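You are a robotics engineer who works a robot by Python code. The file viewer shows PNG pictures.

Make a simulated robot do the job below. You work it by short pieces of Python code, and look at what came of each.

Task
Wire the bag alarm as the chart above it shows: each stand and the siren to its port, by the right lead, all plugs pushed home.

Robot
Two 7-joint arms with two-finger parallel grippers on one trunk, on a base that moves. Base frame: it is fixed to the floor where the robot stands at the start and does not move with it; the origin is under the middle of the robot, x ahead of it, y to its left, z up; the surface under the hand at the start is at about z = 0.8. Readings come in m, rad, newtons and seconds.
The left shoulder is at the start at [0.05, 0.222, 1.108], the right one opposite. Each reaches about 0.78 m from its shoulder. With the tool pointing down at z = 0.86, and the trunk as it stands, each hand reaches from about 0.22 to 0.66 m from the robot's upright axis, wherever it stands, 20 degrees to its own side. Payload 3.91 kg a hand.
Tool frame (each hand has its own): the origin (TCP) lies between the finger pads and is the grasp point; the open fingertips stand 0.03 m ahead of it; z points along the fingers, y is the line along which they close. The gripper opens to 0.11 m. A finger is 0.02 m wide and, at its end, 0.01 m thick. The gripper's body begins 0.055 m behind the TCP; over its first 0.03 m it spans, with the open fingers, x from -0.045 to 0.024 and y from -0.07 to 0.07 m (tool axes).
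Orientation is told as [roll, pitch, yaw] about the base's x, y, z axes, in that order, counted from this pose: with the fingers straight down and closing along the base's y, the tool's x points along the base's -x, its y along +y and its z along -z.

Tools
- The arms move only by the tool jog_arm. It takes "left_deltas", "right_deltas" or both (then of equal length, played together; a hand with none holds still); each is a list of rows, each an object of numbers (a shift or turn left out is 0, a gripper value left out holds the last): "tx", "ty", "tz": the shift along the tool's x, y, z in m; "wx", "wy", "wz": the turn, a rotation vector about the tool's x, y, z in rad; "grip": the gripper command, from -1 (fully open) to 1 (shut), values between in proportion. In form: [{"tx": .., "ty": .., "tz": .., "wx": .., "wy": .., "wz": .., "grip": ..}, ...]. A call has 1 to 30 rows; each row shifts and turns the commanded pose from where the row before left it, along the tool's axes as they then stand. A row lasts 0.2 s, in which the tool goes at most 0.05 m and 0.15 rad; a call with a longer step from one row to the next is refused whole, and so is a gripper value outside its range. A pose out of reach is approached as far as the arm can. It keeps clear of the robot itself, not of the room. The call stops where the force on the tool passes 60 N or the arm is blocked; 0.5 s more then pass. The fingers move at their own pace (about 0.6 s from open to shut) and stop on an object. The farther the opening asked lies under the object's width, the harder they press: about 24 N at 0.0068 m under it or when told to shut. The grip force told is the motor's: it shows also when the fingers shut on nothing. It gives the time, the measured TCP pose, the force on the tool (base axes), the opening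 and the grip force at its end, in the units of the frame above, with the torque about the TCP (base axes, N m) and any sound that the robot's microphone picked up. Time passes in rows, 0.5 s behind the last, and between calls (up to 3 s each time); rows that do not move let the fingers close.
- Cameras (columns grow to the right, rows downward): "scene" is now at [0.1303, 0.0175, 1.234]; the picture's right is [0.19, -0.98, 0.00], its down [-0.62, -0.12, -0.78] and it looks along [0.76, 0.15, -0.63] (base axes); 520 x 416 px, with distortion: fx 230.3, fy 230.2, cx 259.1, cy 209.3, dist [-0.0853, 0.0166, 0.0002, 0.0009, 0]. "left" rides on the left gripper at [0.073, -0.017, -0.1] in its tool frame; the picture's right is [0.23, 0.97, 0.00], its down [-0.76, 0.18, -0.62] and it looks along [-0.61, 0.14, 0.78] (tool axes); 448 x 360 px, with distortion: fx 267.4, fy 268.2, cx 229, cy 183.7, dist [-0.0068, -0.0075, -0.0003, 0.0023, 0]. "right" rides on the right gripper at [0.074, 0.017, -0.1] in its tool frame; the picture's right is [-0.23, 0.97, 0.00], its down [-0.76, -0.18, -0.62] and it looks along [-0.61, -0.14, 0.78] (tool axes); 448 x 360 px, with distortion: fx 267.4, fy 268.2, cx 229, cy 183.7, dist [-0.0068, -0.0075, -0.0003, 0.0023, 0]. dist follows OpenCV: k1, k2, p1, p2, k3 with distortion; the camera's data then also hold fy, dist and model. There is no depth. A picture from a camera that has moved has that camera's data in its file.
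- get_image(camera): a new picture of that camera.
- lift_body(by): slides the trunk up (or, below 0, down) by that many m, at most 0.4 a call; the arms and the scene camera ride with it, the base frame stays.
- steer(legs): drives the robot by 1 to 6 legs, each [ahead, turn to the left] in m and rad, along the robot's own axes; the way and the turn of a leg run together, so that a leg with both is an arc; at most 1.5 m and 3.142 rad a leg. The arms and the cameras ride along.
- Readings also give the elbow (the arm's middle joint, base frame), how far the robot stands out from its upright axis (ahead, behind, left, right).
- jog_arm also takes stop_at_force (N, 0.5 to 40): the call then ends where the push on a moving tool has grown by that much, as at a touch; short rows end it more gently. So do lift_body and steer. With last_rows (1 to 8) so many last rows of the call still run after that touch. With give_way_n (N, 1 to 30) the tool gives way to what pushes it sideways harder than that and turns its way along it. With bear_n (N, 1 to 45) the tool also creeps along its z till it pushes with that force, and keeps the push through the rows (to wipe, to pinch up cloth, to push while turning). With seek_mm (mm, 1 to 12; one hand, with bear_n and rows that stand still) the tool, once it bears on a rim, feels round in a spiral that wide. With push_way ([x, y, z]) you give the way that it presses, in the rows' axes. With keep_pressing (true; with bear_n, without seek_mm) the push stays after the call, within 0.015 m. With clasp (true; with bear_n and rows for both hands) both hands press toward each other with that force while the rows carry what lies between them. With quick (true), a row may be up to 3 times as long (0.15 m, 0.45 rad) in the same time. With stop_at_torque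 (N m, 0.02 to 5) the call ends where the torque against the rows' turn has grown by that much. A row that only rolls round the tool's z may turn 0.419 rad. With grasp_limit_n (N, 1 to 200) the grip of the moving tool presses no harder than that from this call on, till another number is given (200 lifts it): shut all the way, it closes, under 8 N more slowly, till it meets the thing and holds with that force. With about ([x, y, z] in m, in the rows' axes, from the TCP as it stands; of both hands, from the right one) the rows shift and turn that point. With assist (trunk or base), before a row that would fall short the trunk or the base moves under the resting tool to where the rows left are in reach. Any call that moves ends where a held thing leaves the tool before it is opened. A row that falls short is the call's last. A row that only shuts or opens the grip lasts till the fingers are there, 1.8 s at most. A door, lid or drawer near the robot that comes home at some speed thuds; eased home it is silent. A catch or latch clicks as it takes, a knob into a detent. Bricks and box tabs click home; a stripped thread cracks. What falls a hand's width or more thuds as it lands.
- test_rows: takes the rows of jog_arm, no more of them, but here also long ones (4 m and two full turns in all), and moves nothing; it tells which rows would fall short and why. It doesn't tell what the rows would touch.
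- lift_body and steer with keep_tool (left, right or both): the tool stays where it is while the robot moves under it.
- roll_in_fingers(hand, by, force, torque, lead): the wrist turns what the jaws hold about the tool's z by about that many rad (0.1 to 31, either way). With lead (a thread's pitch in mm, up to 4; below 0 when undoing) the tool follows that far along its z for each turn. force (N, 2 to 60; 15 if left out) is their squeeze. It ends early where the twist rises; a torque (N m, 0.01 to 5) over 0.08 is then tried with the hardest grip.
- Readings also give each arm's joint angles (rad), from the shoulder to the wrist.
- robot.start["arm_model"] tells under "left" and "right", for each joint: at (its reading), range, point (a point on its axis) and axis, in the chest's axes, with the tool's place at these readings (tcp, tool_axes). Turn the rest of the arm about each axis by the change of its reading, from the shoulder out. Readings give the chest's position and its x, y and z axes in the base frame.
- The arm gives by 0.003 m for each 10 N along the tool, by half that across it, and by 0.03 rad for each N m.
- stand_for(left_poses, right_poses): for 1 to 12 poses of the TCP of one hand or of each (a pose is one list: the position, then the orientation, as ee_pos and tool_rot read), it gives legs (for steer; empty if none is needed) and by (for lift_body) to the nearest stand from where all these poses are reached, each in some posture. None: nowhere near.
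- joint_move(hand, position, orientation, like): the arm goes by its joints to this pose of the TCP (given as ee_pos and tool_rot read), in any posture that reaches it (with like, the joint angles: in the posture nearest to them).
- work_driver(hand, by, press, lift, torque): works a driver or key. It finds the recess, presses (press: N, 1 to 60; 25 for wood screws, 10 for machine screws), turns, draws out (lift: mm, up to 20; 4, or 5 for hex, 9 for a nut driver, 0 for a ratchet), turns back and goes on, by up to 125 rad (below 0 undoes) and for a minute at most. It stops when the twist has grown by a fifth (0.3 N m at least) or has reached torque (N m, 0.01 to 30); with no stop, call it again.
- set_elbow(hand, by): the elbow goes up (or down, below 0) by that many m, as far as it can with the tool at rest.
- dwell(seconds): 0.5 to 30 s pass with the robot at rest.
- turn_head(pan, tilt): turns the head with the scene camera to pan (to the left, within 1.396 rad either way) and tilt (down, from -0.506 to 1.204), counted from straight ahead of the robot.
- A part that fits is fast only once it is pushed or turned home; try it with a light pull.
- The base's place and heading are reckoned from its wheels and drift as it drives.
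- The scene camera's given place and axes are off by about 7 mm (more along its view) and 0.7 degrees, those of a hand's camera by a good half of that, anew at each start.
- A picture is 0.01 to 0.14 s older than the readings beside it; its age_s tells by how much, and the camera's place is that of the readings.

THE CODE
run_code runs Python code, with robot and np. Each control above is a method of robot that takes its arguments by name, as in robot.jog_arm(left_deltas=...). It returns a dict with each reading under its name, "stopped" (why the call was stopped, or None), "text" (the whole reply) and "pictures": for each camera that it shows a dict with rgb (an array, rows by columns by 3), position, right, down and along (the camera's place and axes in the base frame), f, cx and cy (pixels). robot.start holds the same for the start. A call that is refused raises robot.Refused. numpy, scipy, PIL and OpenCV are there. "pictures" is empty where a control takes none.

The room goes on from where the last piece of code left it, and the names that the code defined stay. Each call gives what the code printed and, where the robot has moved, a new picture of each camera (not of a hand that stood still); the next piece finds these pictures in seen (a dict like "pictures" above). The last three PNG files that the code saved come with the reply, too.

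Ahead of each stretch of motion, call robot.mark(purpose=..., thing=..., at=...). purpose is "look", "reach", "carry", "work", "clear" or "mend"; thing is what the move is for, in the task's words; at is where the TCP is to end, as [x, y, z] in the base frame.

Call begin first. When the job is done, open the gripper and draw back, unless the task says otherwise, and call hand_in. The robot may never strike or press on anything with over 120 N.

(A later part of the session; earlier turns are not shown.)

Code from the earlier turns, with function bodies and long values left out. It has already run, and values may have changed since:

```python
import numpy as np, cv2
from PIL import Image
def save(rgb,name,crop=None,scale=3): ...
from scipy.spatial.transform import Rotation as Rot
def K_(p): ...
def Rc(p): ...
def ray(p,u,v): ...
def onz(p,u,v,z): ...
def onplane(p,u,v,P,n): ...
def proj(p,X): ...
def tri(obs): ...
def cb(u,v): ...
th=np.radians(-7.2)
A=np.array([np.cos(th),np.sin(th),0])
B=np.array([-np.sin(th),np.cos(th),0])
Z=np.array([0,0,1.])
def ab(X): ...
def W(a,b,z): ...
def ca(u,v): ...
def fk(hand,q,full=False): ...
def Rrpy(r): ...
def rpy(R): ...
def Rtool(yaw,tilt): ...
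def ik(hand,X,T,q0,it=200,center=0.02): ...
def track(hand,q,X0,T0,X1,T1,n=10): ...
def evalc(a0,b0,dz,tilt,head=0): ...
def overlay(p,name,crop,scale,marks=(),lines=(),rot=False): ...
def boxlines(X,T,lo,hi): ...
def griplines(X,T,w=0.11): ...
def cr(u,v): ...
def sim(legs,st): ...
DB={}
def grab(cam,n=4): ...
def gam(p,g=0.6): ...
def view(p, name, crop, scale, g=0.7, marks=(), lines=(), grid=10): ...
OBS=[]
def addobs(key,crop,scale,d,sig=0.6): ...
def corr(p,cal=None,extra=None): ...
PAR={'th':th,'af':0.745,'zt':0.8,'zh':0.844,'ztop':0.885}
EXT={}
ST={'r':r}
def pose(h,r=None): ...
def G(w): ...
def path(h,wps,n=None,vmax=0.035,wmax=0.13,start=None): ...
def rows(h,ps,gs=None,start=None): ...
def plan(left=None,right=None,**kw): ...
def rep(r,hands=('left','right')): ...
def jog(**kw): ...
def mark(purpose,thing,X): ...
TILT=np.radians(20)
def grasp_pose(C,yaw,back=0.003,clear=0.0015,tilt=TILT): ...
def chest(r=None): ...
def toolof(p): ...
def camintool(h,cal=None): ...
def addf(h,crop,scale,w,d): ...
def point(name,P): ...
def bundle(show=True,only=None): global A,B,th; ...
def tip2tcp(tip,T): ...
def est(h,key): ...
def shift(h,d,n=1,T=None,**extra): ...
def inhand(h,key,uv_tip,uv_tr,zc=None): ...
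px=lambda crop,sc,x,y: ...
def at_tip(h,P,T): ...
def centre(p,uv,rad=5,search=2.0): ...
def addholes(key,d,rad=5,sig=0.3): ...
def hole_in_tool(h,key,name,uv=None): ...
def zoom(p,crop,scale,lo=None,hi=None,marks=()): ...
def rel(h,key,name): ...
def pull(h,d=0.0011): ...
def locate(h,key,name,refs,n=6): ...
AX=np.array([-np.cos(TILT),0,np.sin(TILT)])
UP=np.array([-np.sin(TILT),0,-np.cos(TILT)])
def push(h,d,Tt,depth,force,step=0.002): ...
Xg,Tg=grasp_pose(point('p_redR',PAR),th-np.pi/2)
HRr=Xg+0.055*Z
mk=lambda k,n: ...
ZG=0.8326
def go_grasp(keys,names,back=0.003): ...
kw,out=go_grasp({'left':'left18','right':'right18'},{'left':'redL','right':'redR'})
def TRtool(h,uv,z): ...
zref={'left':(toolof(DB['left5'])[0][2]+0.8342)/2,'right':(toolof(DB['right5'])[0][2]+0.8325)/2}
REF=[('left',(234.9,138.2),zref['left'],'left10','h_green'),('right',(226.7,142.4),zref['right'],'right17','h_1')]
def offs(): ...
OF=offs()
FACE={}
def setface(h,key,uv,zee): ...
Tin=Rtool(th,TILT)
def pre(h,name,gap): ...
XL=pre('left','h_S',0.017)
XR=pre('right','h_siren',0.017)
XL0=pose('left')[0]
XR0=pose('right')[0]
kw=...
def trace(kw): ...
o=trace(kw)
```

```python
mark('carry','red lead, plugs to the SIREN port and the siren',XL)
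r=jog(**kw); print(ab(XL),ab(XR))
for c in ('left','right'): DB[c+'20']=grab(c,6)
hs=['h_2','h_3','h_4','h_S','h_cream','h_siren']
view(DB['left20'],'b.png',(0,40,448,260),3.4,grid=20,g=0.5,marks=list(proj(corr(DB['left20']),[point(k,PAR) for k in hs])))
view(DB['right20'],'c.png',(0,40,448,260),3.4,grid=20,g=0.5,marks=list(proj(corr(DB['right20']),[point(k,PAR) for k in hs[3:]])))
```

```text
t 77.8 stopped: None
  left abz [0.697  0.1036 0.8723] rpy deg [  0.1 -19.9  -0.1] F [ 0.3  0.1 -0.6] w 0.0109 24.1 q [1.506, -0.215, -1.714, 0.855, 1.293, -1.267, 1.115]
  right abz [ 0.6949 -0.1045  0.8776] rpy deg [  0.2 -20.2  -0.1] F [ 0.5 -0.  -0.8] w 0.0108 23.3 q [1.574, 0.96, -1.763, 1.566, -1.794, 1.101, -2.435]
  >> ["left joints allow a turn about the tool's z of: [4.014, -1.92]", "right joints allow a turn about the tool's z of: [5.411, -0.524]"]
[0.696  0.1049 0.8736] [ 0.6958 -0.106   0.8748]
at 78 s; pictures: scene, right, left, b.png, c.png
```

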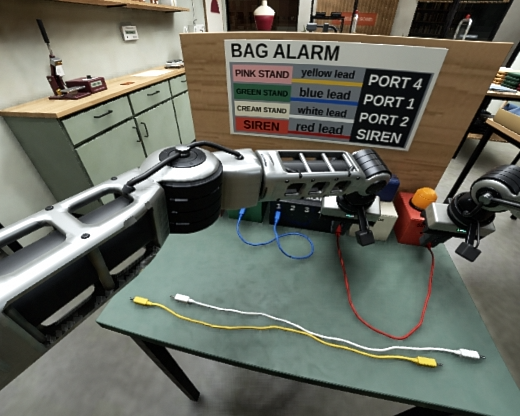

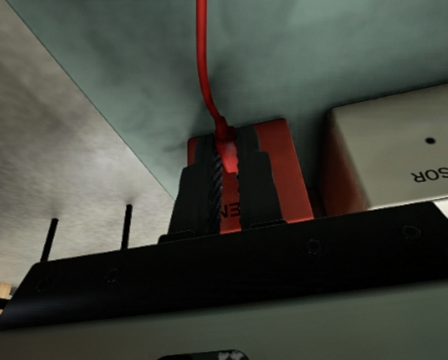

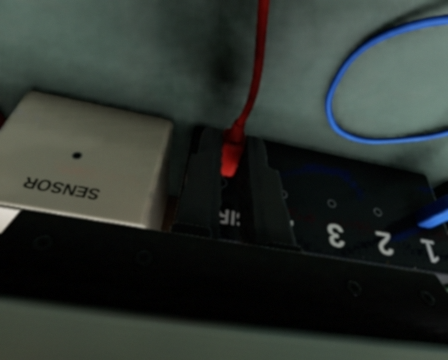

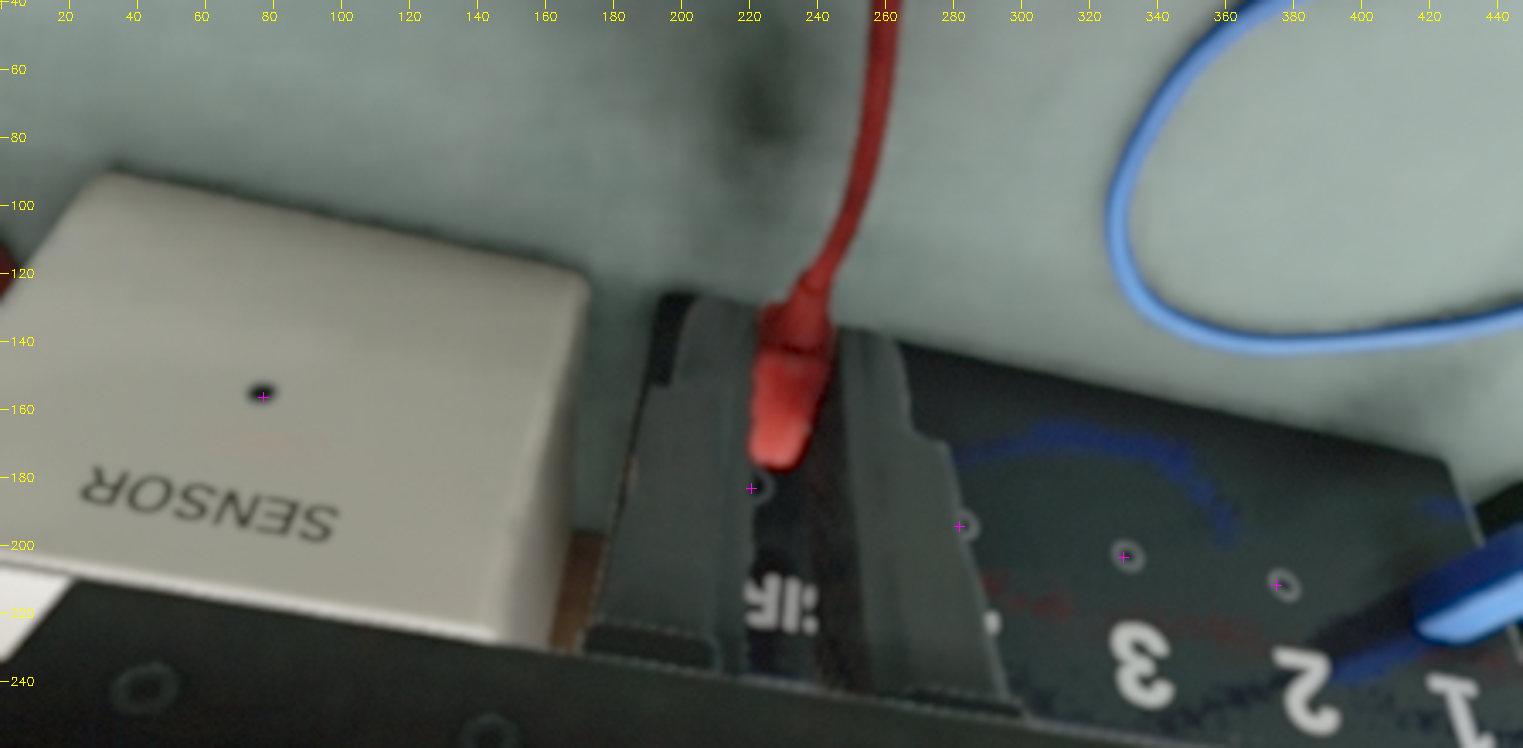

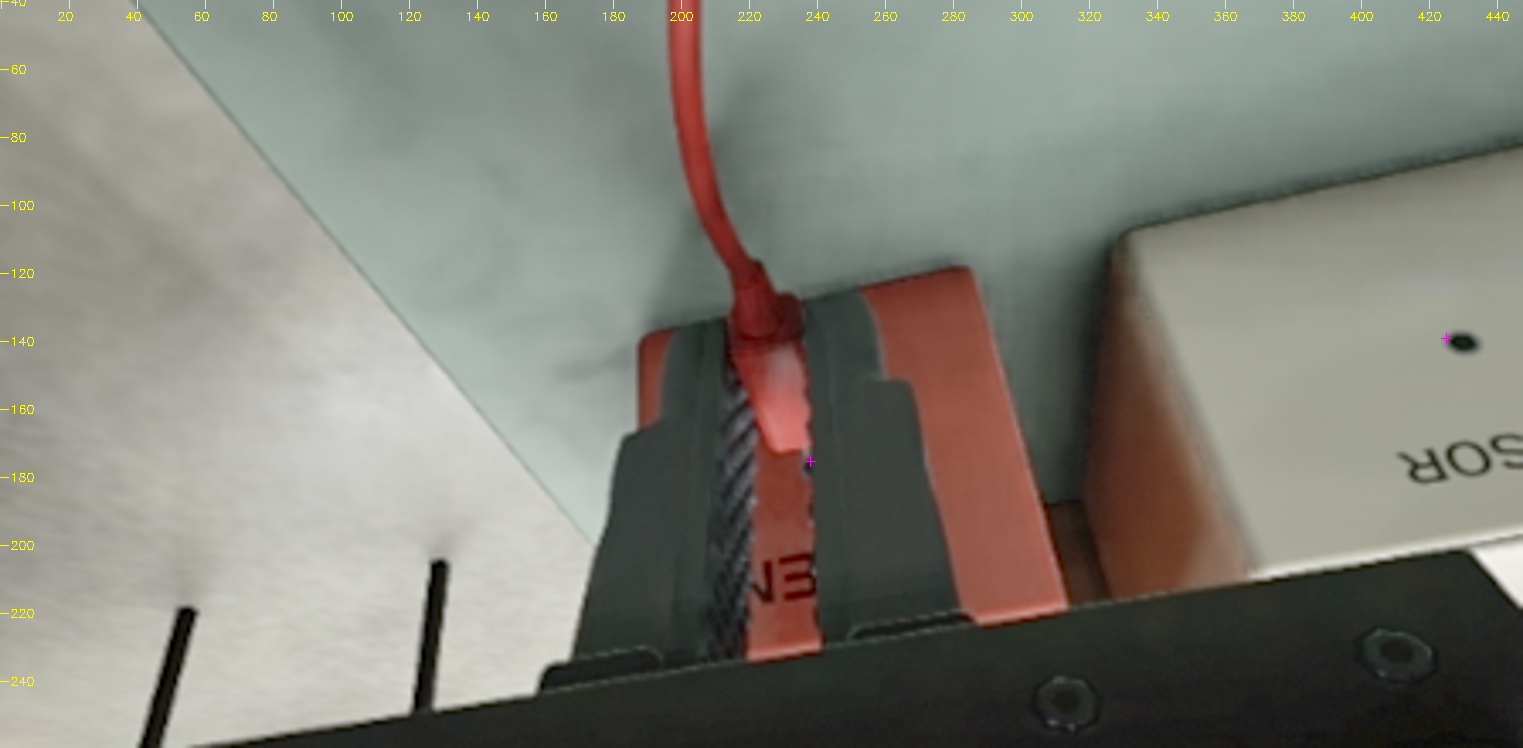

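```python
OBS[:]=[o for o in OBS if not(o[0]=='scene1' and o[1]=='T_sirenL') and not (o[0]=='left2' and o[1] in('T_greenL','B_pinkR'))]
addholes('left20',{'h_cream':px((0,40),3.4,261,393),'h_3':px((0,40),3.4,1127,556),'h_2':px((0,40),3.4,1283,585)},rad=7)
addholes('right20',{'h_cream':px((0,40),3.4,1462,342)},rad=7)
addobs('right20',(0,40),3.4,{'B_sirenR':(637,334),'B_sirenL':(971,263),'B_creamR':(1119,231)},0.8)
addobs('left20',(0,40),3.4,{'B_creamR':(104,167),'B_creamL':(590,277),'B_boxR':(659,291),'B_boxL':(1446,461)},1.2)
bundle(only=[])
print({n:round((PAR['e_'+n+'L']+PAR['e_'+n+'R'])/2-PAR['b_'+n],4) for n in('pink','green','cream','siren')})
OF=offs(); zL=setface('left','left19',(232.8,145.5),0.8324); zR=setface('right','right19',(226.5,142.3),0.8328)
uv={}
for h,k,n in(('left','left20','h_S'),('right','right20','h_siren')):
    Ht,Tt,uv[h]=rel(h,k,n); print(h,uv[h].round(1),'face->hole',ab(Tt@(Ht-FACE[h])),np.degrees(rpy(Tt)-[0,0,th]).round(2),EXT[k])
def ring(h,k,n,rad):
    C=point(n,PAR); return list(proj(corr(DB[k],None,EXT[k]),[C+rad*(np.cos(t)*B+np.sin(t)*Z) for t in np.linspace(0,2*np.pi,9)[:-1]]))
Image.fromarray(np.hstack([zoom(DB['left20'],(210,135,250,195),12,hi=90,marks=ring('left','left20','h_S',0.0035)),zoom(DB['right20'],(212,135,252,195),12,hi=130,marks=ring('right','right20','h_siren',0.003))])).save('a.png')
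```

```text
left20 h_cream [ 76.5 155.1] q 0.00 pred [ 77.  156.4]
left20 h_3 [331.3 203.1] q 0.01 pred [329.8 203.3]
left20 h_2 [377.3 211.7] q 0.02 pred [375.  211.7]
right20 h_cream [429.8 140.3] q 0.00 pred [424.8 139.2]
cost 82.7 n 260
th=-0.1291(1.0) af=0.7401(0.3) zt=0.8016(0.6) zh=0.8469(0.5) ztop=0.8860(0.7) b_pink=0.4699(1.0) b_green=0.3502(0.8) b_1=0.2568(0.8) b_2=0.2208(0.8) b_3=0.1845(0.7) b_S=0.1053(0.8) b_cream=0.0145(0.8) b_siren=-0.1059(1.1) b_4=0.1484(0.8) Lb=0.0278(0.4) Wb=0.0095(0.6) Lp=0.0147(0.6) fw=0.0095(0.1) fz=0.0309(0.7) fy=0.0011(0.2)
scene [ 0.0028 -0.0012  0.001   0.0015 -0.01   -0.0005]
left [-0.0013 -0.0028  0.0004  0.0019 -0.0036  0.0051]
right [ 0.0005 -0.0004 -0.003  -0.0048  0.0013 -0.0027]
  resid left20 B_boxR [ 2.8 -0.5]
{'pink': np.float64(-0.0011), 'green': np.float64(-0.0006), 'cream': np.float64(0.0013), 'siren': np.float64(0.0012)}
left left10 along 0.0272 up -0.0050 y -0.0001
right right17 along 0.0281 up -0.0056 y 0.0000
left z 0.8321 tr [ 0.0074 -0.0006  0.0204] face [-0.0164 -0.0001  0.0345]
right z 0.8328 tr [0.0082 0.0007 0.0209] face [-0.0163  0.      0.0357]
left [221.1 182.5] face->hole [0.0174 0.0018 0.0002] [  0.08 -19.92  -0.01] [ 0.0008  0.0001  0.0001  0.0002 -0.0001  0.0009]
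right [239.6 176.8] face->hole [ 0.0179 -0.0001 -0.002 ] [  0.2  -20.34  -0.05] [ 0.0001 -0.0005 -0.0012 -0.0009  0.0014  0.0002]
at 78 s; pictures: a.png
```

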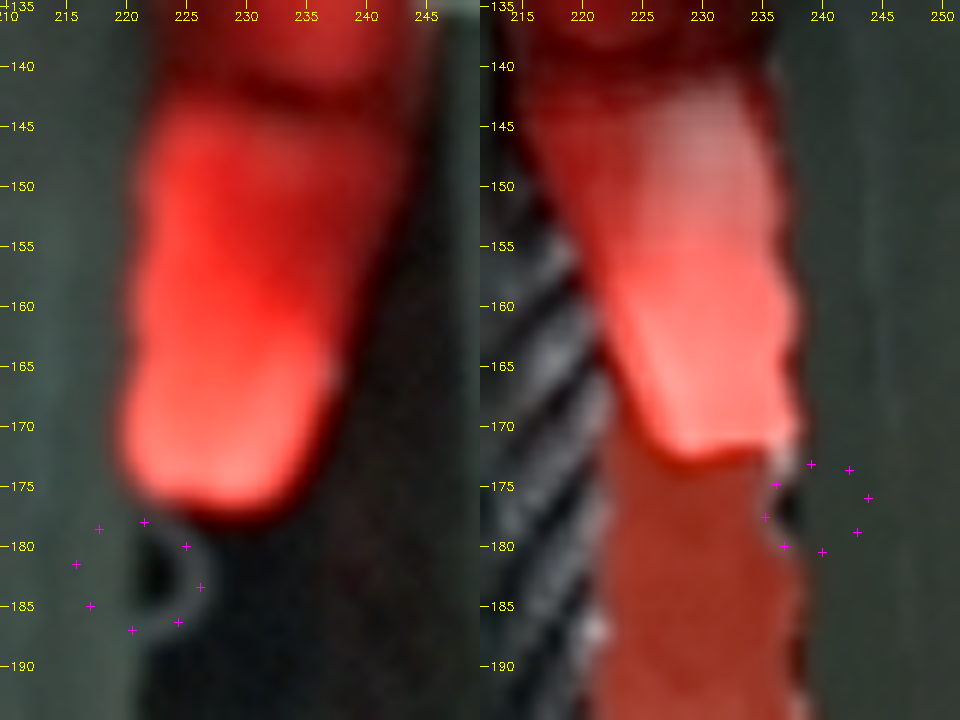

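```python
def insert(h,d,Tt,Lpin,thing):
    da,db,dz=ab(d); X0=pose(h)[0]
    mark('work',thing,X0+d)
    free=da-Lpin
    rw=shift(h,0.4*free*A+db*B+dz*Z,1,Tt)+shift(h,0.3*free*A,1,Tt); L=0.3*free+0.0055
    rw+=shift(h,L*A,int(np.ceil(L/0.002)),Tt)
    r=jog(**{h+'_deltas':rw},stop_at_force=7)
    mv=ab(pose(h)[0]-X0); F=ab(np.array(r[h+'_ft_force'])); print('stage 1 moved',mv,'in by %.4f'%(mv[0]-free))
    if r['stopped'] or F[0]<-5: return False
    L=Lpin-0.0055+0.008
    r=jog(**{h+'_deltas':shift(h,L*A,int(np.ceil(L/0.002)),Tt)},stop_at_force=20)
    print('stage 2 moved',ab(pose(h)[0]-X0),'of',round(da,4))
    return 'snap' in r['text'] or 'click' in r['text']
Ht,Tt,_=rel('left','left20','h_S')
ok=insert('left',Tt@(Ht-FACE['left']),Tt,0.0095,'red lead, left plug into the SIREN port'); print(ok)
Ht,Tt=locate('left','left21','h_S',['h_cream','h_3','h_2'])
print('face->hole',ab(Tt@(Ht-FACE['left'])))
Image.fromarray(np.hstack([zoom(DB[k],(210,125,250,195),10,hi=90) for k in('left20','left21')])).save('a.png')
```

```text
t 79.9 stopped: stopped in row 6 (left hand): the force on the tool changed by as much as was asked; the commanded pose now lies on the row's line, as far along as the tool got
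  left abz [0.7074 0.1069 0.874 ] rpy deg [  0.  -19.5   0.2] F [-0.8 -0.6 -0.1] w 0.0109 24.2 q [1.497, -0.243, -1.696, 0.764, 1.304, -1.264, 1.049]
  >> ["left joints allow a turn about the tool's z of: [4.014, -1.92]", "stopped in row 6 (left hand): the force on the tool changed by as much as was asked; the commanded pose now lies on the row's line, as far along as the tool got"]
stage 1 moved [0.0105 0.0033 0.0017] in by 0.0026
False
left21 h_cream [ 70.8 143. ] q 0.00 pred [ 70.2 144. ]
left21 h_3 [337.5 195. ] q 0.03 pred [337.6 195.9]
left21 h_2 [385.2 204.4] q 0.04 pred [385.4 205.2]
[222.5 172.6] hole in tool [-0.0229  0.0005  0.0375] TCP->hole [ 0.0341  0.0006 -0.0277]
face->hole [ 0.0071  0.0006 -0.0007]
at 80 s; pictures: scene, left, a.png
```

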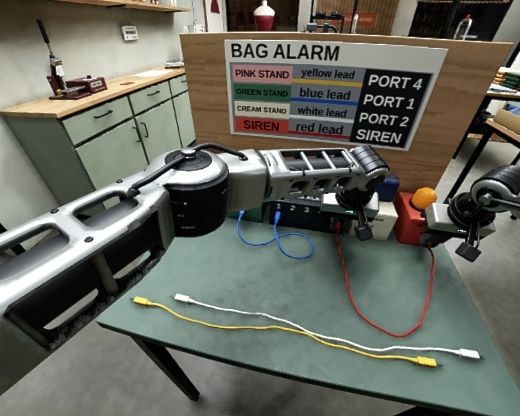

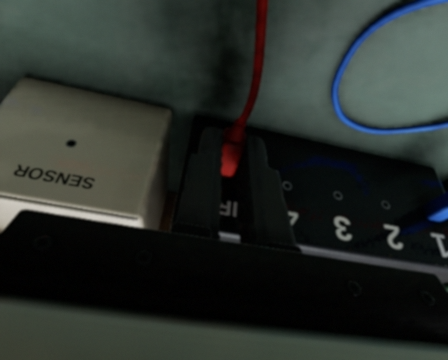

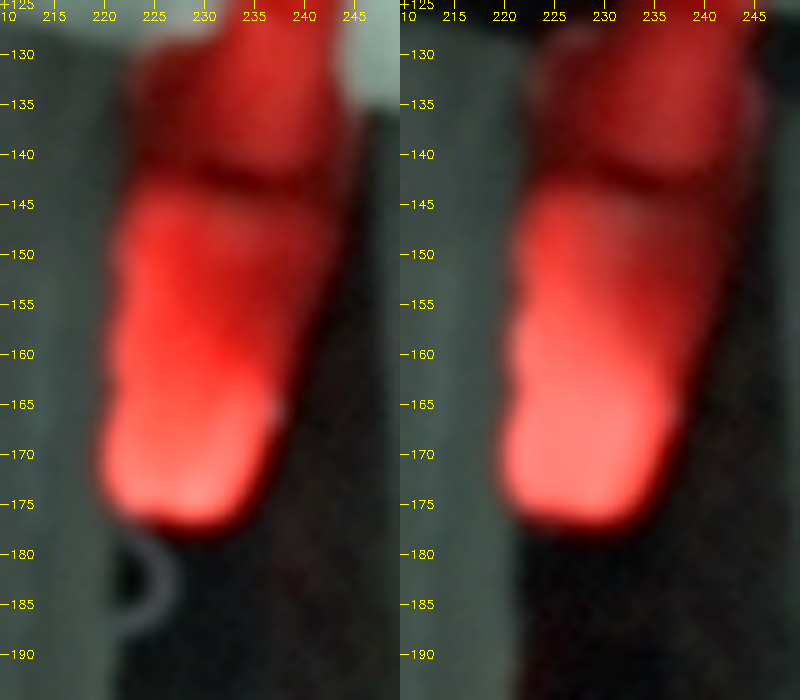

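```python
C=point('p_redR',PAR); y=th+PAR['py_redR']; dd=np.array([np.cos(y),np.sin(y),0])
F=C+dd*PAR['Lb']/2
ims=[]
for k,crop in(('right4',(85,52,133,96)),('right5',(85,60,133,104)),('right6',(100,118,148,162))):
    p=corr(DB[k],None,EXT.get(k))
    ims.append(zoom(DB[k],crop,10,hi=200,marks=list(proj(p,[F+dd*t for t in(0,0.005,0.010)]))))
Image.fromarray(np.hstack(ims)).save('a.png')
```

```text
at 80 s; pictures: a.png
```

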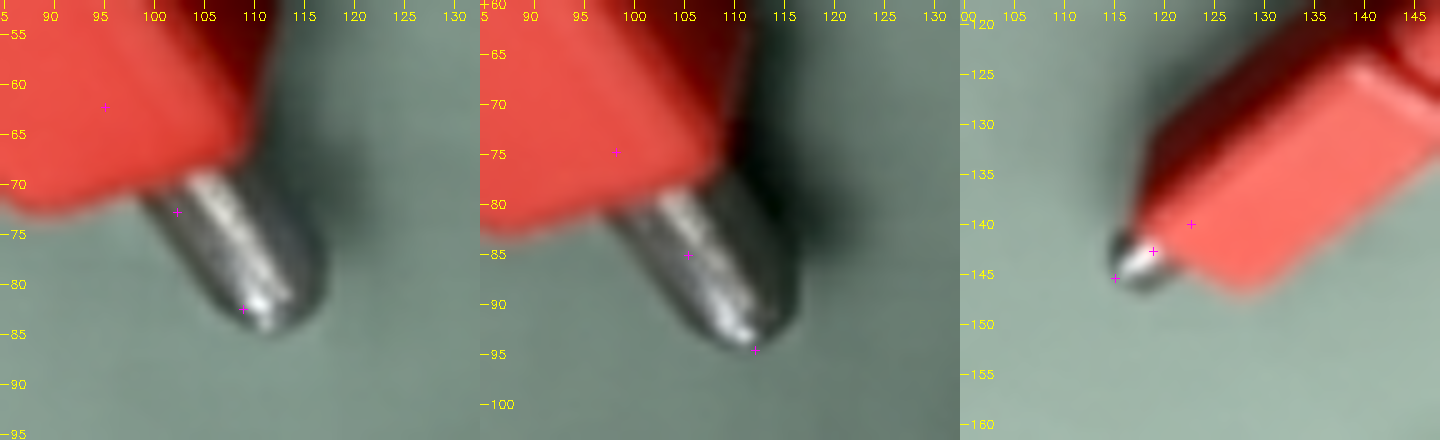

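```python
X0=pose('left')[0]
r=jog(left_deltas=shift('left',0.001*A+0.0004*B-0.0005*Z,1,Tt)+shift('left',0.014*A,8,Tt),stop_at_force=19)
print('moved',ab(pose('left')[0]-X0),r['left_moment'])
Ht,Tt=locate('left','left22','h_S',['h_cream','h_3','h_2'])
print('face->hole',ab(Tt@(Ht-FACE['left'])))
Image.fromarray(np.hstack([zoom(DB[k],(210,125,250,195),10,hi=90) for k in('left21','left22')])).save('a.png')
```

```text
t 82.4 stopped: stopped in row 9 (left hand): the force on the tool changed by as much as was asked; the commanded pose now lies on the row's line, as far along as the tool got
  left abz [0.7131 0.1061 0.8736] rpy deg [  0.1 -19.5   0.1] F [-3.8  2.   2. ] w 0.0109 24.0 q [1.489, -0.265, -1.684, 0.707, 1.302, -1.262, 1.011]
  >> ["left joints allow a turn about the tool's z of: [4.014, -2.094]", 'heard: snap', "stopped in row 9 (left hand): the force on the tool changed by as much as was asked; the commanded pose now lies on the row's line, as far along as the tool got"]
moved [ 0.0057 -0.001  -0.0004] [0.02, 0.03, 0.02]
left22 h_cream [ 67.8 137. ] q 0.00 pred [ 68.6 137.7]
left22 h_3 [342.2 190.7] q 0.02 pred [341.5 190.7]
left22 h_2 [391.1 200.3] q 0.05 pred [390.2 200.2]
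[224.2 167.7] hole in tool [-0.0178  0.0005  0.0359] TCP->hole [ 0.0287  0.0005 -0.0279]
face->hole [ 0.0017  0.0005 -0.0009]
at 82 s; pictures: scene, left, a.png
```

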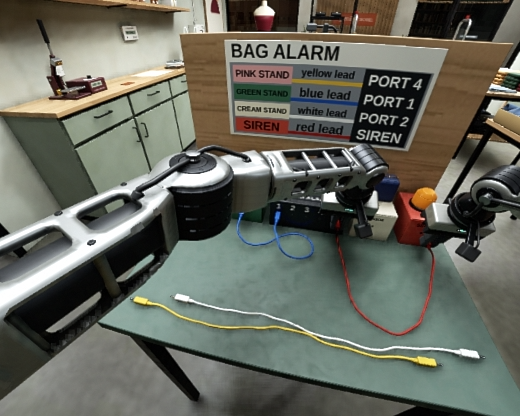

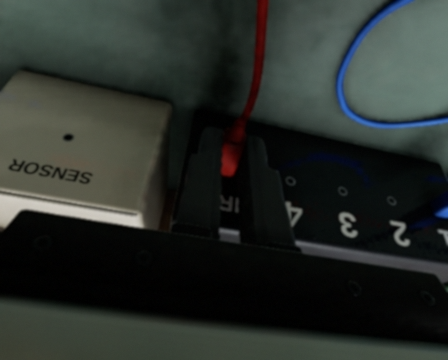

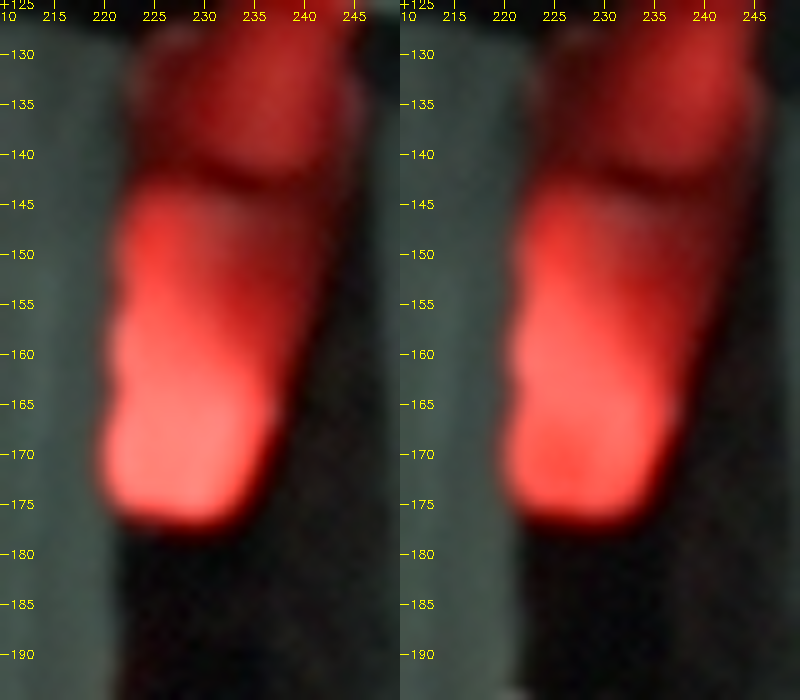

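```python
def lightpull(h,Tt,target=2.8):
    F=ab(np.array(ST['r'][h+'_ft_force']))[0]; ch=target-F; D=0.00048*ch+0.0012
    rw=(shift(h,-(D-0.004)*A,2,Tt)+shift(h,-0.004*A,5,Tt)) if D>0.006 else shift(h,-D*A,int(np.ceil(D/0.0008)),Tt)
    r=jog(**{h+'_deltas':rw+[{'tx':0.0}]*2},stop_at_force=float(ch))
    return r
r=lightpull('left',Tt)
Ht,Tt=locate('left','left23','h_S',['h_cream','h_3','h_2'])
print('face->hole',ab(Tt@(Ht-FACE['left'])))
```

```text
t 84.3 stopped: stopped in row 7 (left hand): the force on the tool changed by as much as was asked; the commanded pose now lies on the row's line, as far along as the tool got
  left abz [0.7125 0.1063 0.8731] rpy deg [ -0.1 -20.6   0.1] F [ 0.2 -1.2  1.2] w 0.0109 23.9 q [1.491, -0.248, -1.689, 0.747, 1.281, -1.253, 1.038]
  >> ["left joints allow a turn about the tool's z of: [4.014, -1.92]", "stopped in row 7 (left hand): the force on the tool changed by as much as was asked; the commanded pose now lies on the row's line, as far along as the tool got"]
left23 h_cream [ 67.8 137.1] q 0.00 pred [ 67.2 135.6]
left23 h_3 [342.2 191.1] q 0.02 pred [342.4 190.1]
left23 h_2 [391.3 200.5] q 0.07 pred [391.6 199.8]
[224.1 167.8] hole in tool [-0.0177  0.0003  0.0357] TCP->hole [ 0.0291  0.0003 -0.0272]
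face->hole [ 0.0016  0.0004 -0.0007]
at 84 s; pictures: scene
```

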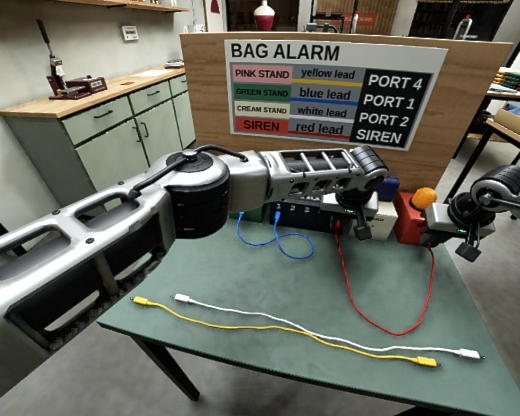

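```python
mark('clear','red lead, left plug',pose('left')[0])
r=jog(left_deltas=[{'grip':G(0.034)}])
DB['right24']=grab('right',6)
addholes('right24',{'h_cream':(429.8,140.3)},rad=7)
sh=np.array([o[2:4] for o in OBS if o[0]=='right24'][0])-[429.8,140.3]; print('shift px',sh)
Ht,Tt,_=rel('right','right20','h_siren'); d=Tt@(Ht-FACE['right'])+0.0003*B; print(ab(d))
def press(h,d,Tt,Lpin,thing,force=19):
    da,db,dz=ab(d); X0=pose(h)[0]; free=da-Lpin
    mark('work',thing,X0+d)
    rw=shift(h,0.4*free*A+db*B+dz*Z,1,Tt)+shift(h,0.3*free*A,1,Tt); L=0.3*free+Lpin+0.009
    rw+=shift(h,L*A,int(np.ceil(L/0.002)),Tt)
    r=jog(**{h+'_deltas':rw},stop_at_force=force)
    print('moved',ab(pose(h)[0]-X0),'of',round(da,4)); return r
if np.abs(sh).max()<0.6:
    r=press('right',d,Tt,0.0095,'red lead, right plug into the siren')
    DB['right25']=grab('right',6)
    view(DB['right25'],'c.png',(150,60,448,240),5,grid=20,g=0.5,marks=list(proj(corr(DB['right25']),[point(k,PAR) for k in hs[4:]])))
```

```text
t 84.8 stopped: None
  left abz [0.7135 0.1061 0.8723] rpy deg [ -0.1 -20.6   0.1] F [-1.  -0.6 -0.2] w 0.0342 0.0 q [1.491, -0.248, -1.689, 0.747, 1.281, -1.253, 1.038]
  >> ["left joints allow a turn about the tool's z of: [4.014, -1.92]"]
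right24 h_cream [429.8 140.4] q 0.00 pred [428.  139.2]
shift px [0.  0.1]
[ 0.0179  0.0002 -0.002 ]
t 88.3 stopped: stopped in row 13 (right hand): the force on the tool changed by as much as was asked; the commanded pose now lies on the row's line, as far along as the tool got
  right abz [ 0.7137 -0.1039  0.8747] rpy deg [  0.3 -19.4  -0.1] F [-3.3  1.   0.9] w 0.0107 24.3 q [1.56, 0.897, -1.747, 1.449, -1.754, 1.107, -2.498]
  >> ["right joints allow a turn about the tool's z of: [5.585, -0.524]", 'heard: snap', "stopped in row 13 (right hand): the force on the tool changed by as much as was asked; the commanded pose now lies on the row's line, as far along as the tool got"]
moved [ 0.019   0.0009 -0.0028] of 0.0179
at 88 s; pictures: scene, right, left, c.png
```

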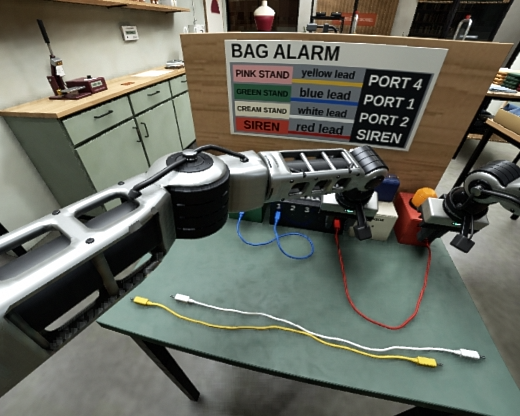

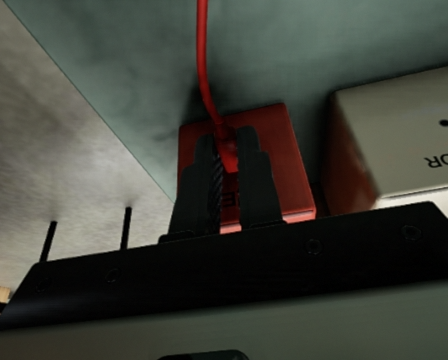

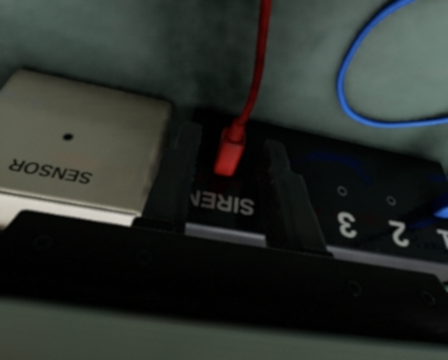

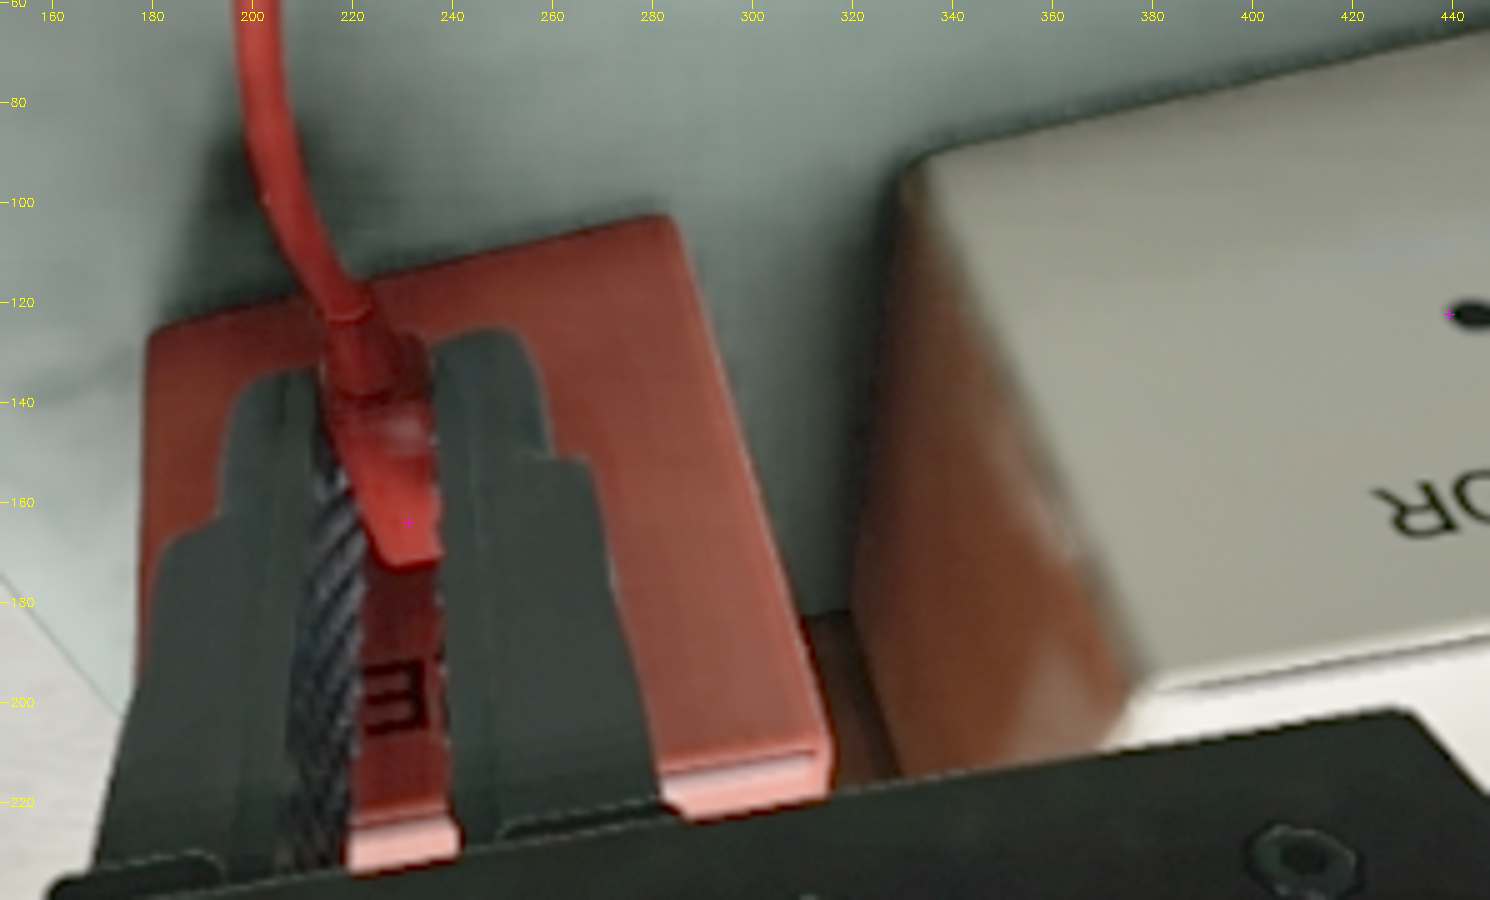

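```python
r=lightpull('right',Tt)
DB['right26']=grab('right',6); DB['scene26']=grab('scene',4)
def flow(k0,k1,box):
    a,b=[gam(DB[k])['rgb'].mean(2)[box[1]:box[3],box[0]:box[2]].astype(np.float32) for k in(k0,k1)]
    return np.round(cv2.phaseCorrelate(a,b,cv2.createHanningWindow(a.shape[::-1],cv2.CV_32F))[0],2)
print('siren corner shift',flow('right25','right26',(262,84,310,124)),'plug shift',flow('right25','right26',(214,130,246,182)))
view(DB['scene26'],'a.png',(120,270,220,330),10,grid=10,g=1)
view(DB['scene26'],'b.png',(400,320,500,380),10,grid=10,g=1)
```

```text
t 90.0 stopped: None
  right abz [ 0.7136 -0.1052  0.8742] rpy deg [  0.5 -20.5   0.1] F [ 4.6  0.9 -1.6] w 0.0107 23.7 q [1.559, 0.911, -1.749, 1.475, -1.777, 1.087, -2.478]
  >> ["right joints allow a turn about the tool's z of: [5.585, -0.524]"]
siren corner shift [ 0.06 -0.91] plug shift [ 0.05 -0.2 ]
at 90 s; pictures: scene, a.png, b.png
```

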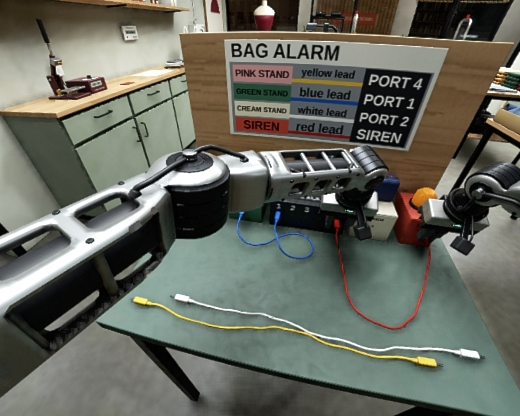

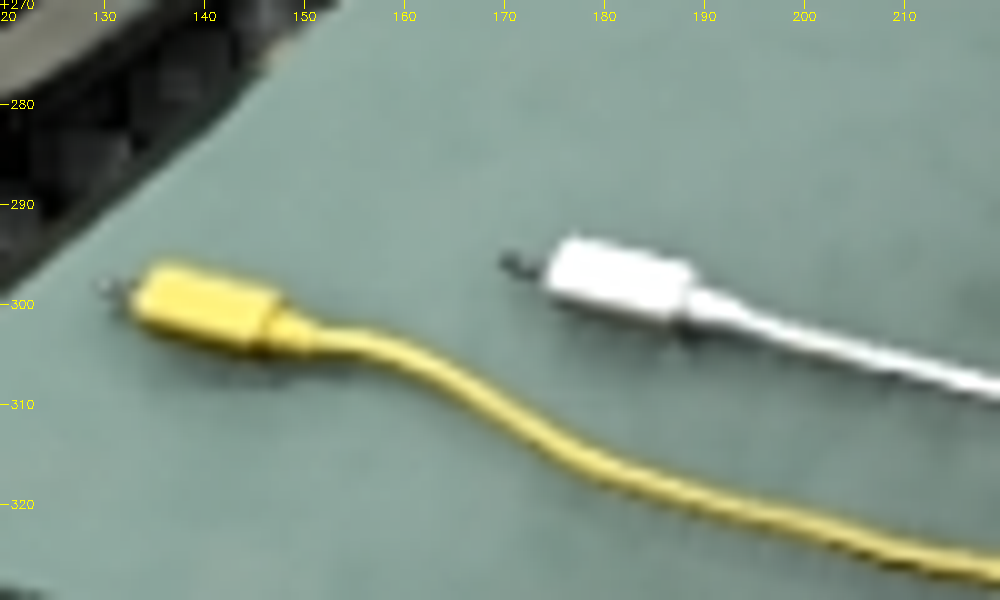

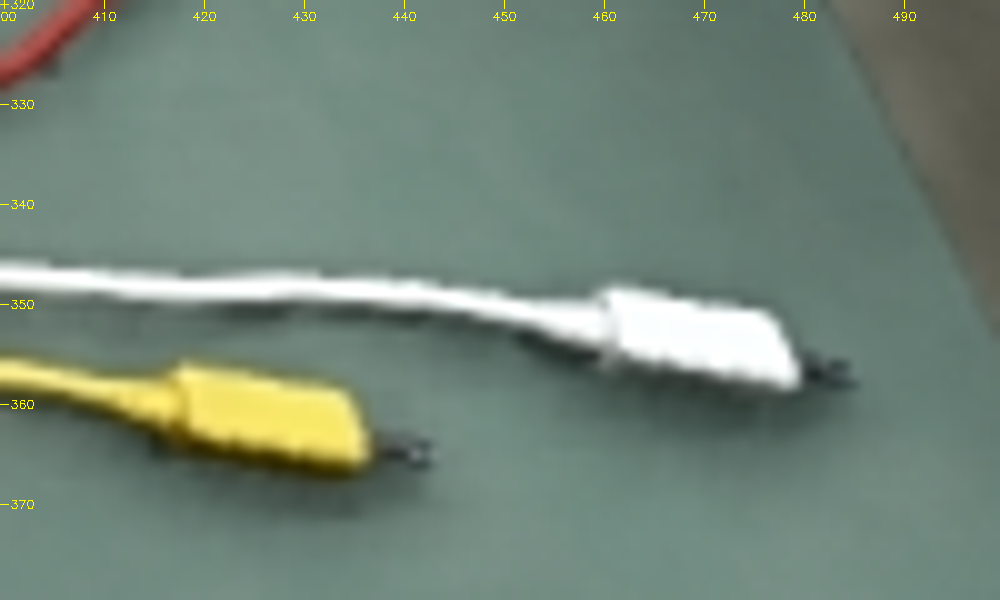

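```python
sc=corr(DB['scene26'])
PL={n:onz(sc,*px(c,10,x,y),0.8058) for n,c,x,y in(('whL',(120,270),620,280),('yeL',(120,270),206,306),('whR',(400,320),697,339),('yeR',(400,320),268,417))}
print({k:ab(v) for k,v in PL.items()})
mark('clear','red lead, right plug',pose('right')[0]+0.03*Z)
r=jog(right_deltas=[{'grip':G(0.034)}])
def hover(n):
    X,T=grasp_pose(PL[n],th+(np.pi/2 if 'L' in n else -np.pi/2)); X[2]=ZG+0.055; return X,T
(HL,TgL),(HR,TgR)=hover('whL'),hover('whR')
XL0=pose('left')[0]; XR0=pose('right')[0]
kw=plan(left=[(XL0+0.028*Z-0.01*A,Tin),(W(0.60,0.26,0.92),Rtool(th+np.radians(42),TILT)),(HL,TgL)],
        right=[(XR0+0.028*Z-0.01*A,Tin),(W(0.59,-0.115,0.915),Rtool(th-np.radians(42),TILT)),(HR,TgR)])
t=robot.test_rows(**kw)['text']; print(len(kw['left_deltas']),t)
if 'every row is in reach' in t:
    mark('reach','white lead, both plugs',HL)
    r=jog(**kw); print(ab(HL),ab(HR))
    for c in ('left','right','scene'): DB[c+'27']=grab(c,6)
    view(DB['left27'],'b.png',(190,30,290,130),9,grid=10,g=1)
    view(DB['right27'],'c.png',(170,30,270,130),9,grid=10,g=1)
```

```text
{'whL': array([0.477 , 0.4142, 0.8058]), 'yeL': array([0.4508, 0.4951, 0.8058]), 'whR': array([ 0.4755, -0.1301,  0.8058]), 'yeR': array([ 0.4493, -0.0477,  0.8058])}
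t 91.0 stopped: None
  right abz [ 0.7114 -0.1055  0.8724] rpy deg [  0.4 -20.5   0.1] F [ 0.7 -0.   0.3] w 0.0338 0.1 q [1.557, 0.913, -1.749, 1.477, -1.777, 1.087, -2.478]
  >> ["right joints allow a turn about the tool's z of: [5.585, -0.524]"]
17 every row is in reach
t 94.8 stopped: None
  left abz [0.4756 0.4027 0.8887] rpy deg [ -0.2 -19.8  89.8] F [0.  0.6 0.3] w 0.0342 0.2 q [1.524, 0.778, -1.688, 2.185, 1.389, -1.806, 2.951]
  right abz [ 0.4744 -0.1154  0.8916] rpy deg [  0.1 -20.3 -90.3] F [0.8 0.5 1.1] w 0.0338 0.1 q [1.58, 1.201, -1.749, 2.274, -1.836, 1.758, -0.463]
  >> ["left joints allow a turn about the tool's z of: [5.934, 0.0]", "right joints allow a turn about the tool's z of: [3.491, -2.443]"]
[0.477  0.401  0.8876] [ 0.4755 -0.1168  0.8876]
at 95 s; pictures: scene, right, left, b.png, c.png
```

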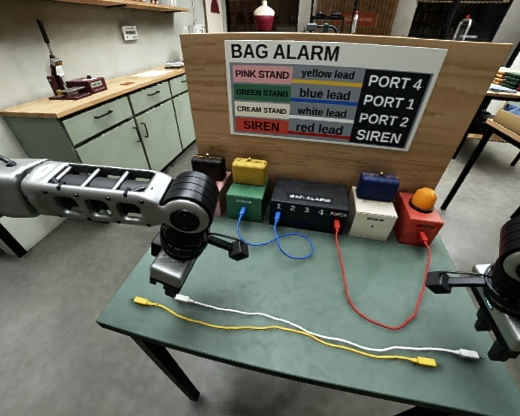

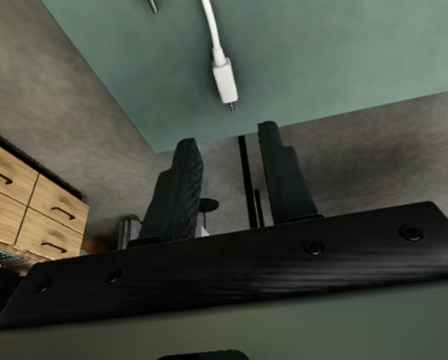

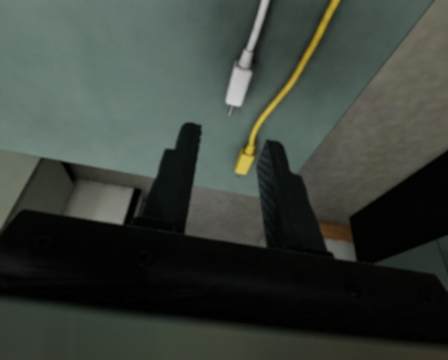

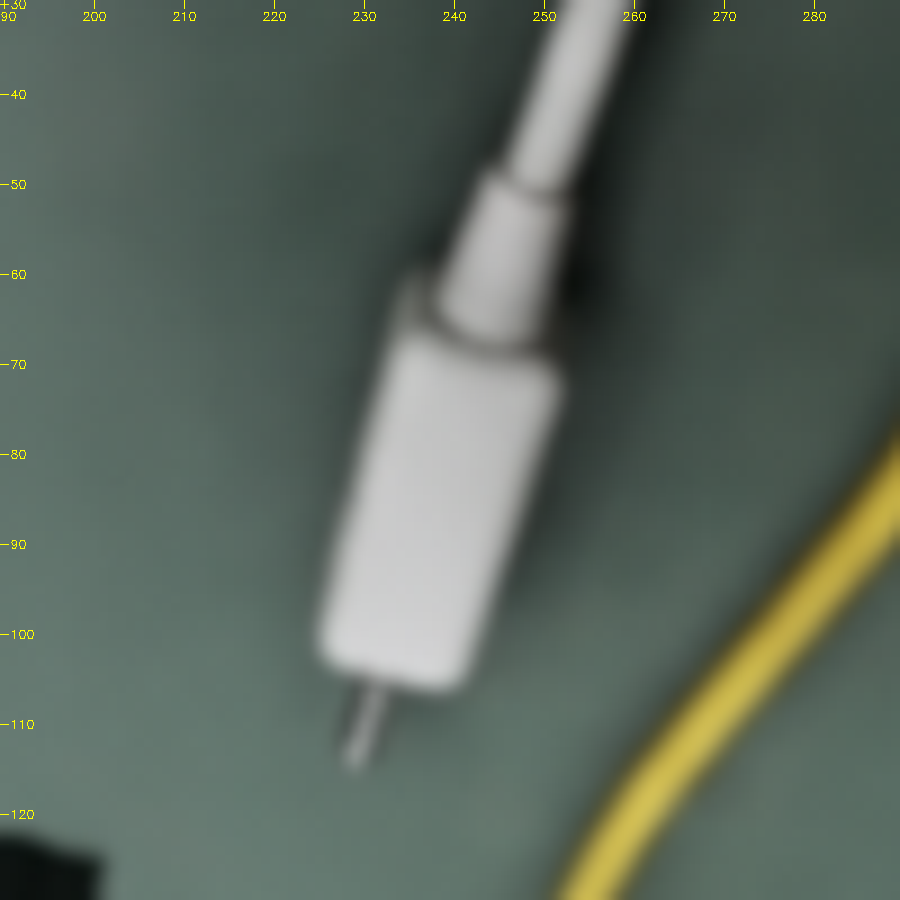

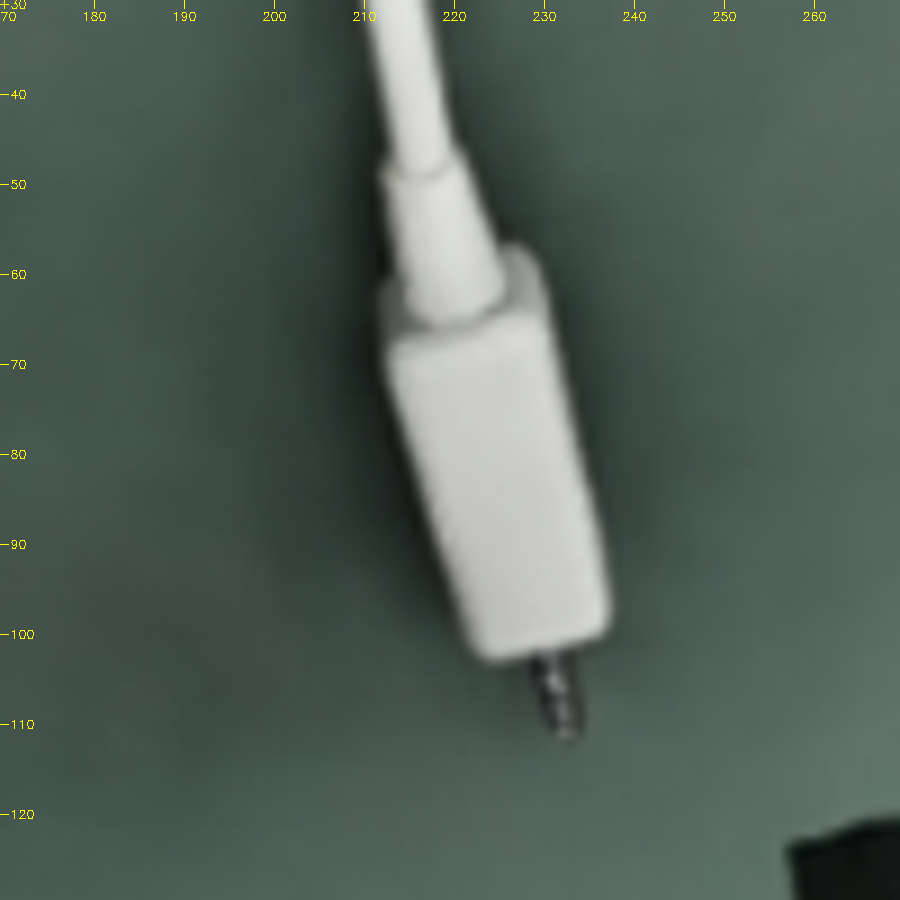

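```python
def plug_from(key,tf,tr,tip):
    p=corr(DB[key]); a=onz(p,*tf,0.811); b=onz(p,*tr,0.811); t=onz(p,*tip,0.8058)
    d=(t-b)[:2]; C=(a+b)/2; print(key,ab(C),'len %.4f'%np.linalg.norm(a-b),'yaw %.1f'%np.degrees(np.arctan2(d[1],d[0])-th),'cam z',toolof(DB[key])[0][2].round(4))
    return C,np.arctan2(d[1],d[0])
def go_grasp2(d,back=0.003):
    kw={}; out={}
    for h,(key,C,yaw) in d.items():
        X,T=grasp_pose(C,yaw,back); X[2]=ZG; out[h]=X
        st=toolof(DB[key]); st=(np.r_[st[0][:2],(st[0][2]+pose(h)[0][2])/2],st[1])
        ps,gs=path(h,[(X+0.02*Z,T),(X,T)],n=6,start=st)
        ps+=[ps[-1]]*3; gs=[None]*4+[G(0.03),G(0.024),G(0.016),1,1]
        kw[h+'_deltas']=rows(h,ps,gs,start=st)
    return kw,out
cL,cR=(190,30),(170,30)
CL,yL=plug_from('left27',px(cL,9,390,682),px(cL,9,480,365),px(cL,9,351,772))
CR,yR=plug_from('right27',px(cR,9,543,650),px(cR,9,468,338),px(cR,9,568,745))
yL=min(yL,th+np.radians(90))
kw,out=go_grasp2({'left':('left27',CL,yL),'right':('right27',CR,yR)})
t=robot.test_rows(**kw)['text']; print(t)
if 'every row is in reach' in t:
    mark('reach','white lead, both plugs',out['left'])
    r=jog(**kw); print([ab(v) for v in out.values()])
    for c in ('left','right'): DB[c+'28']=grab(c,8); print(c,ab(toolof(DB[c+'28'])[0]))
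    Image.fromarray(np.hstack([zoom(DB[k],c,10,hi=220) for k,c in(('left28',(212,112,256,186)),('right28',(208,112,252,186)))])).save('a.png')
```

```text
left27 [0.4758 0.4113 0.811 ] len 0.0285 yaw 90.3 cam z 0.8891
right27 [ 0.4744 -0.127   0.811 ] len 0.0287 yaw -92.2 cam z 0.8929
every row is in reach
t 97.2 stopped: None
  left abz [0.4758 0.3983 0.8323] rpy deg [  0.1 -20.1  89.9] F [-0.1  0.1 -0.3] w 0.0111 24.2 q [1.401, 0.74, -1.778, 2.121, 1.232, -1.71, 2.965]
  right abz [ 0.4775 -0.1135  0.8311] rpy deg [ -0.2 -20.1 -92. ] F [ 0.1 -0.8  0.3] w 0.011 24.1 q [1.429, 1.141, -1.822, 2.187, -1.981, 1.623, -0.401]
  >> ["left joints allow a turn about the tool's z of: [5.934, 0.0]", "right joints allow a turn about the tool's z of: [3.491, -2.618]"]
[array([0.4758, 0.398 , 0.8326]), array([ 0.4749, -0.1137,  0.8326])]
left [0.4738 0.4001 0.8331]
right [ 0.4768 -0.1129  0.8329]
at 97 s; pictures: scene, right, left, a.png
```

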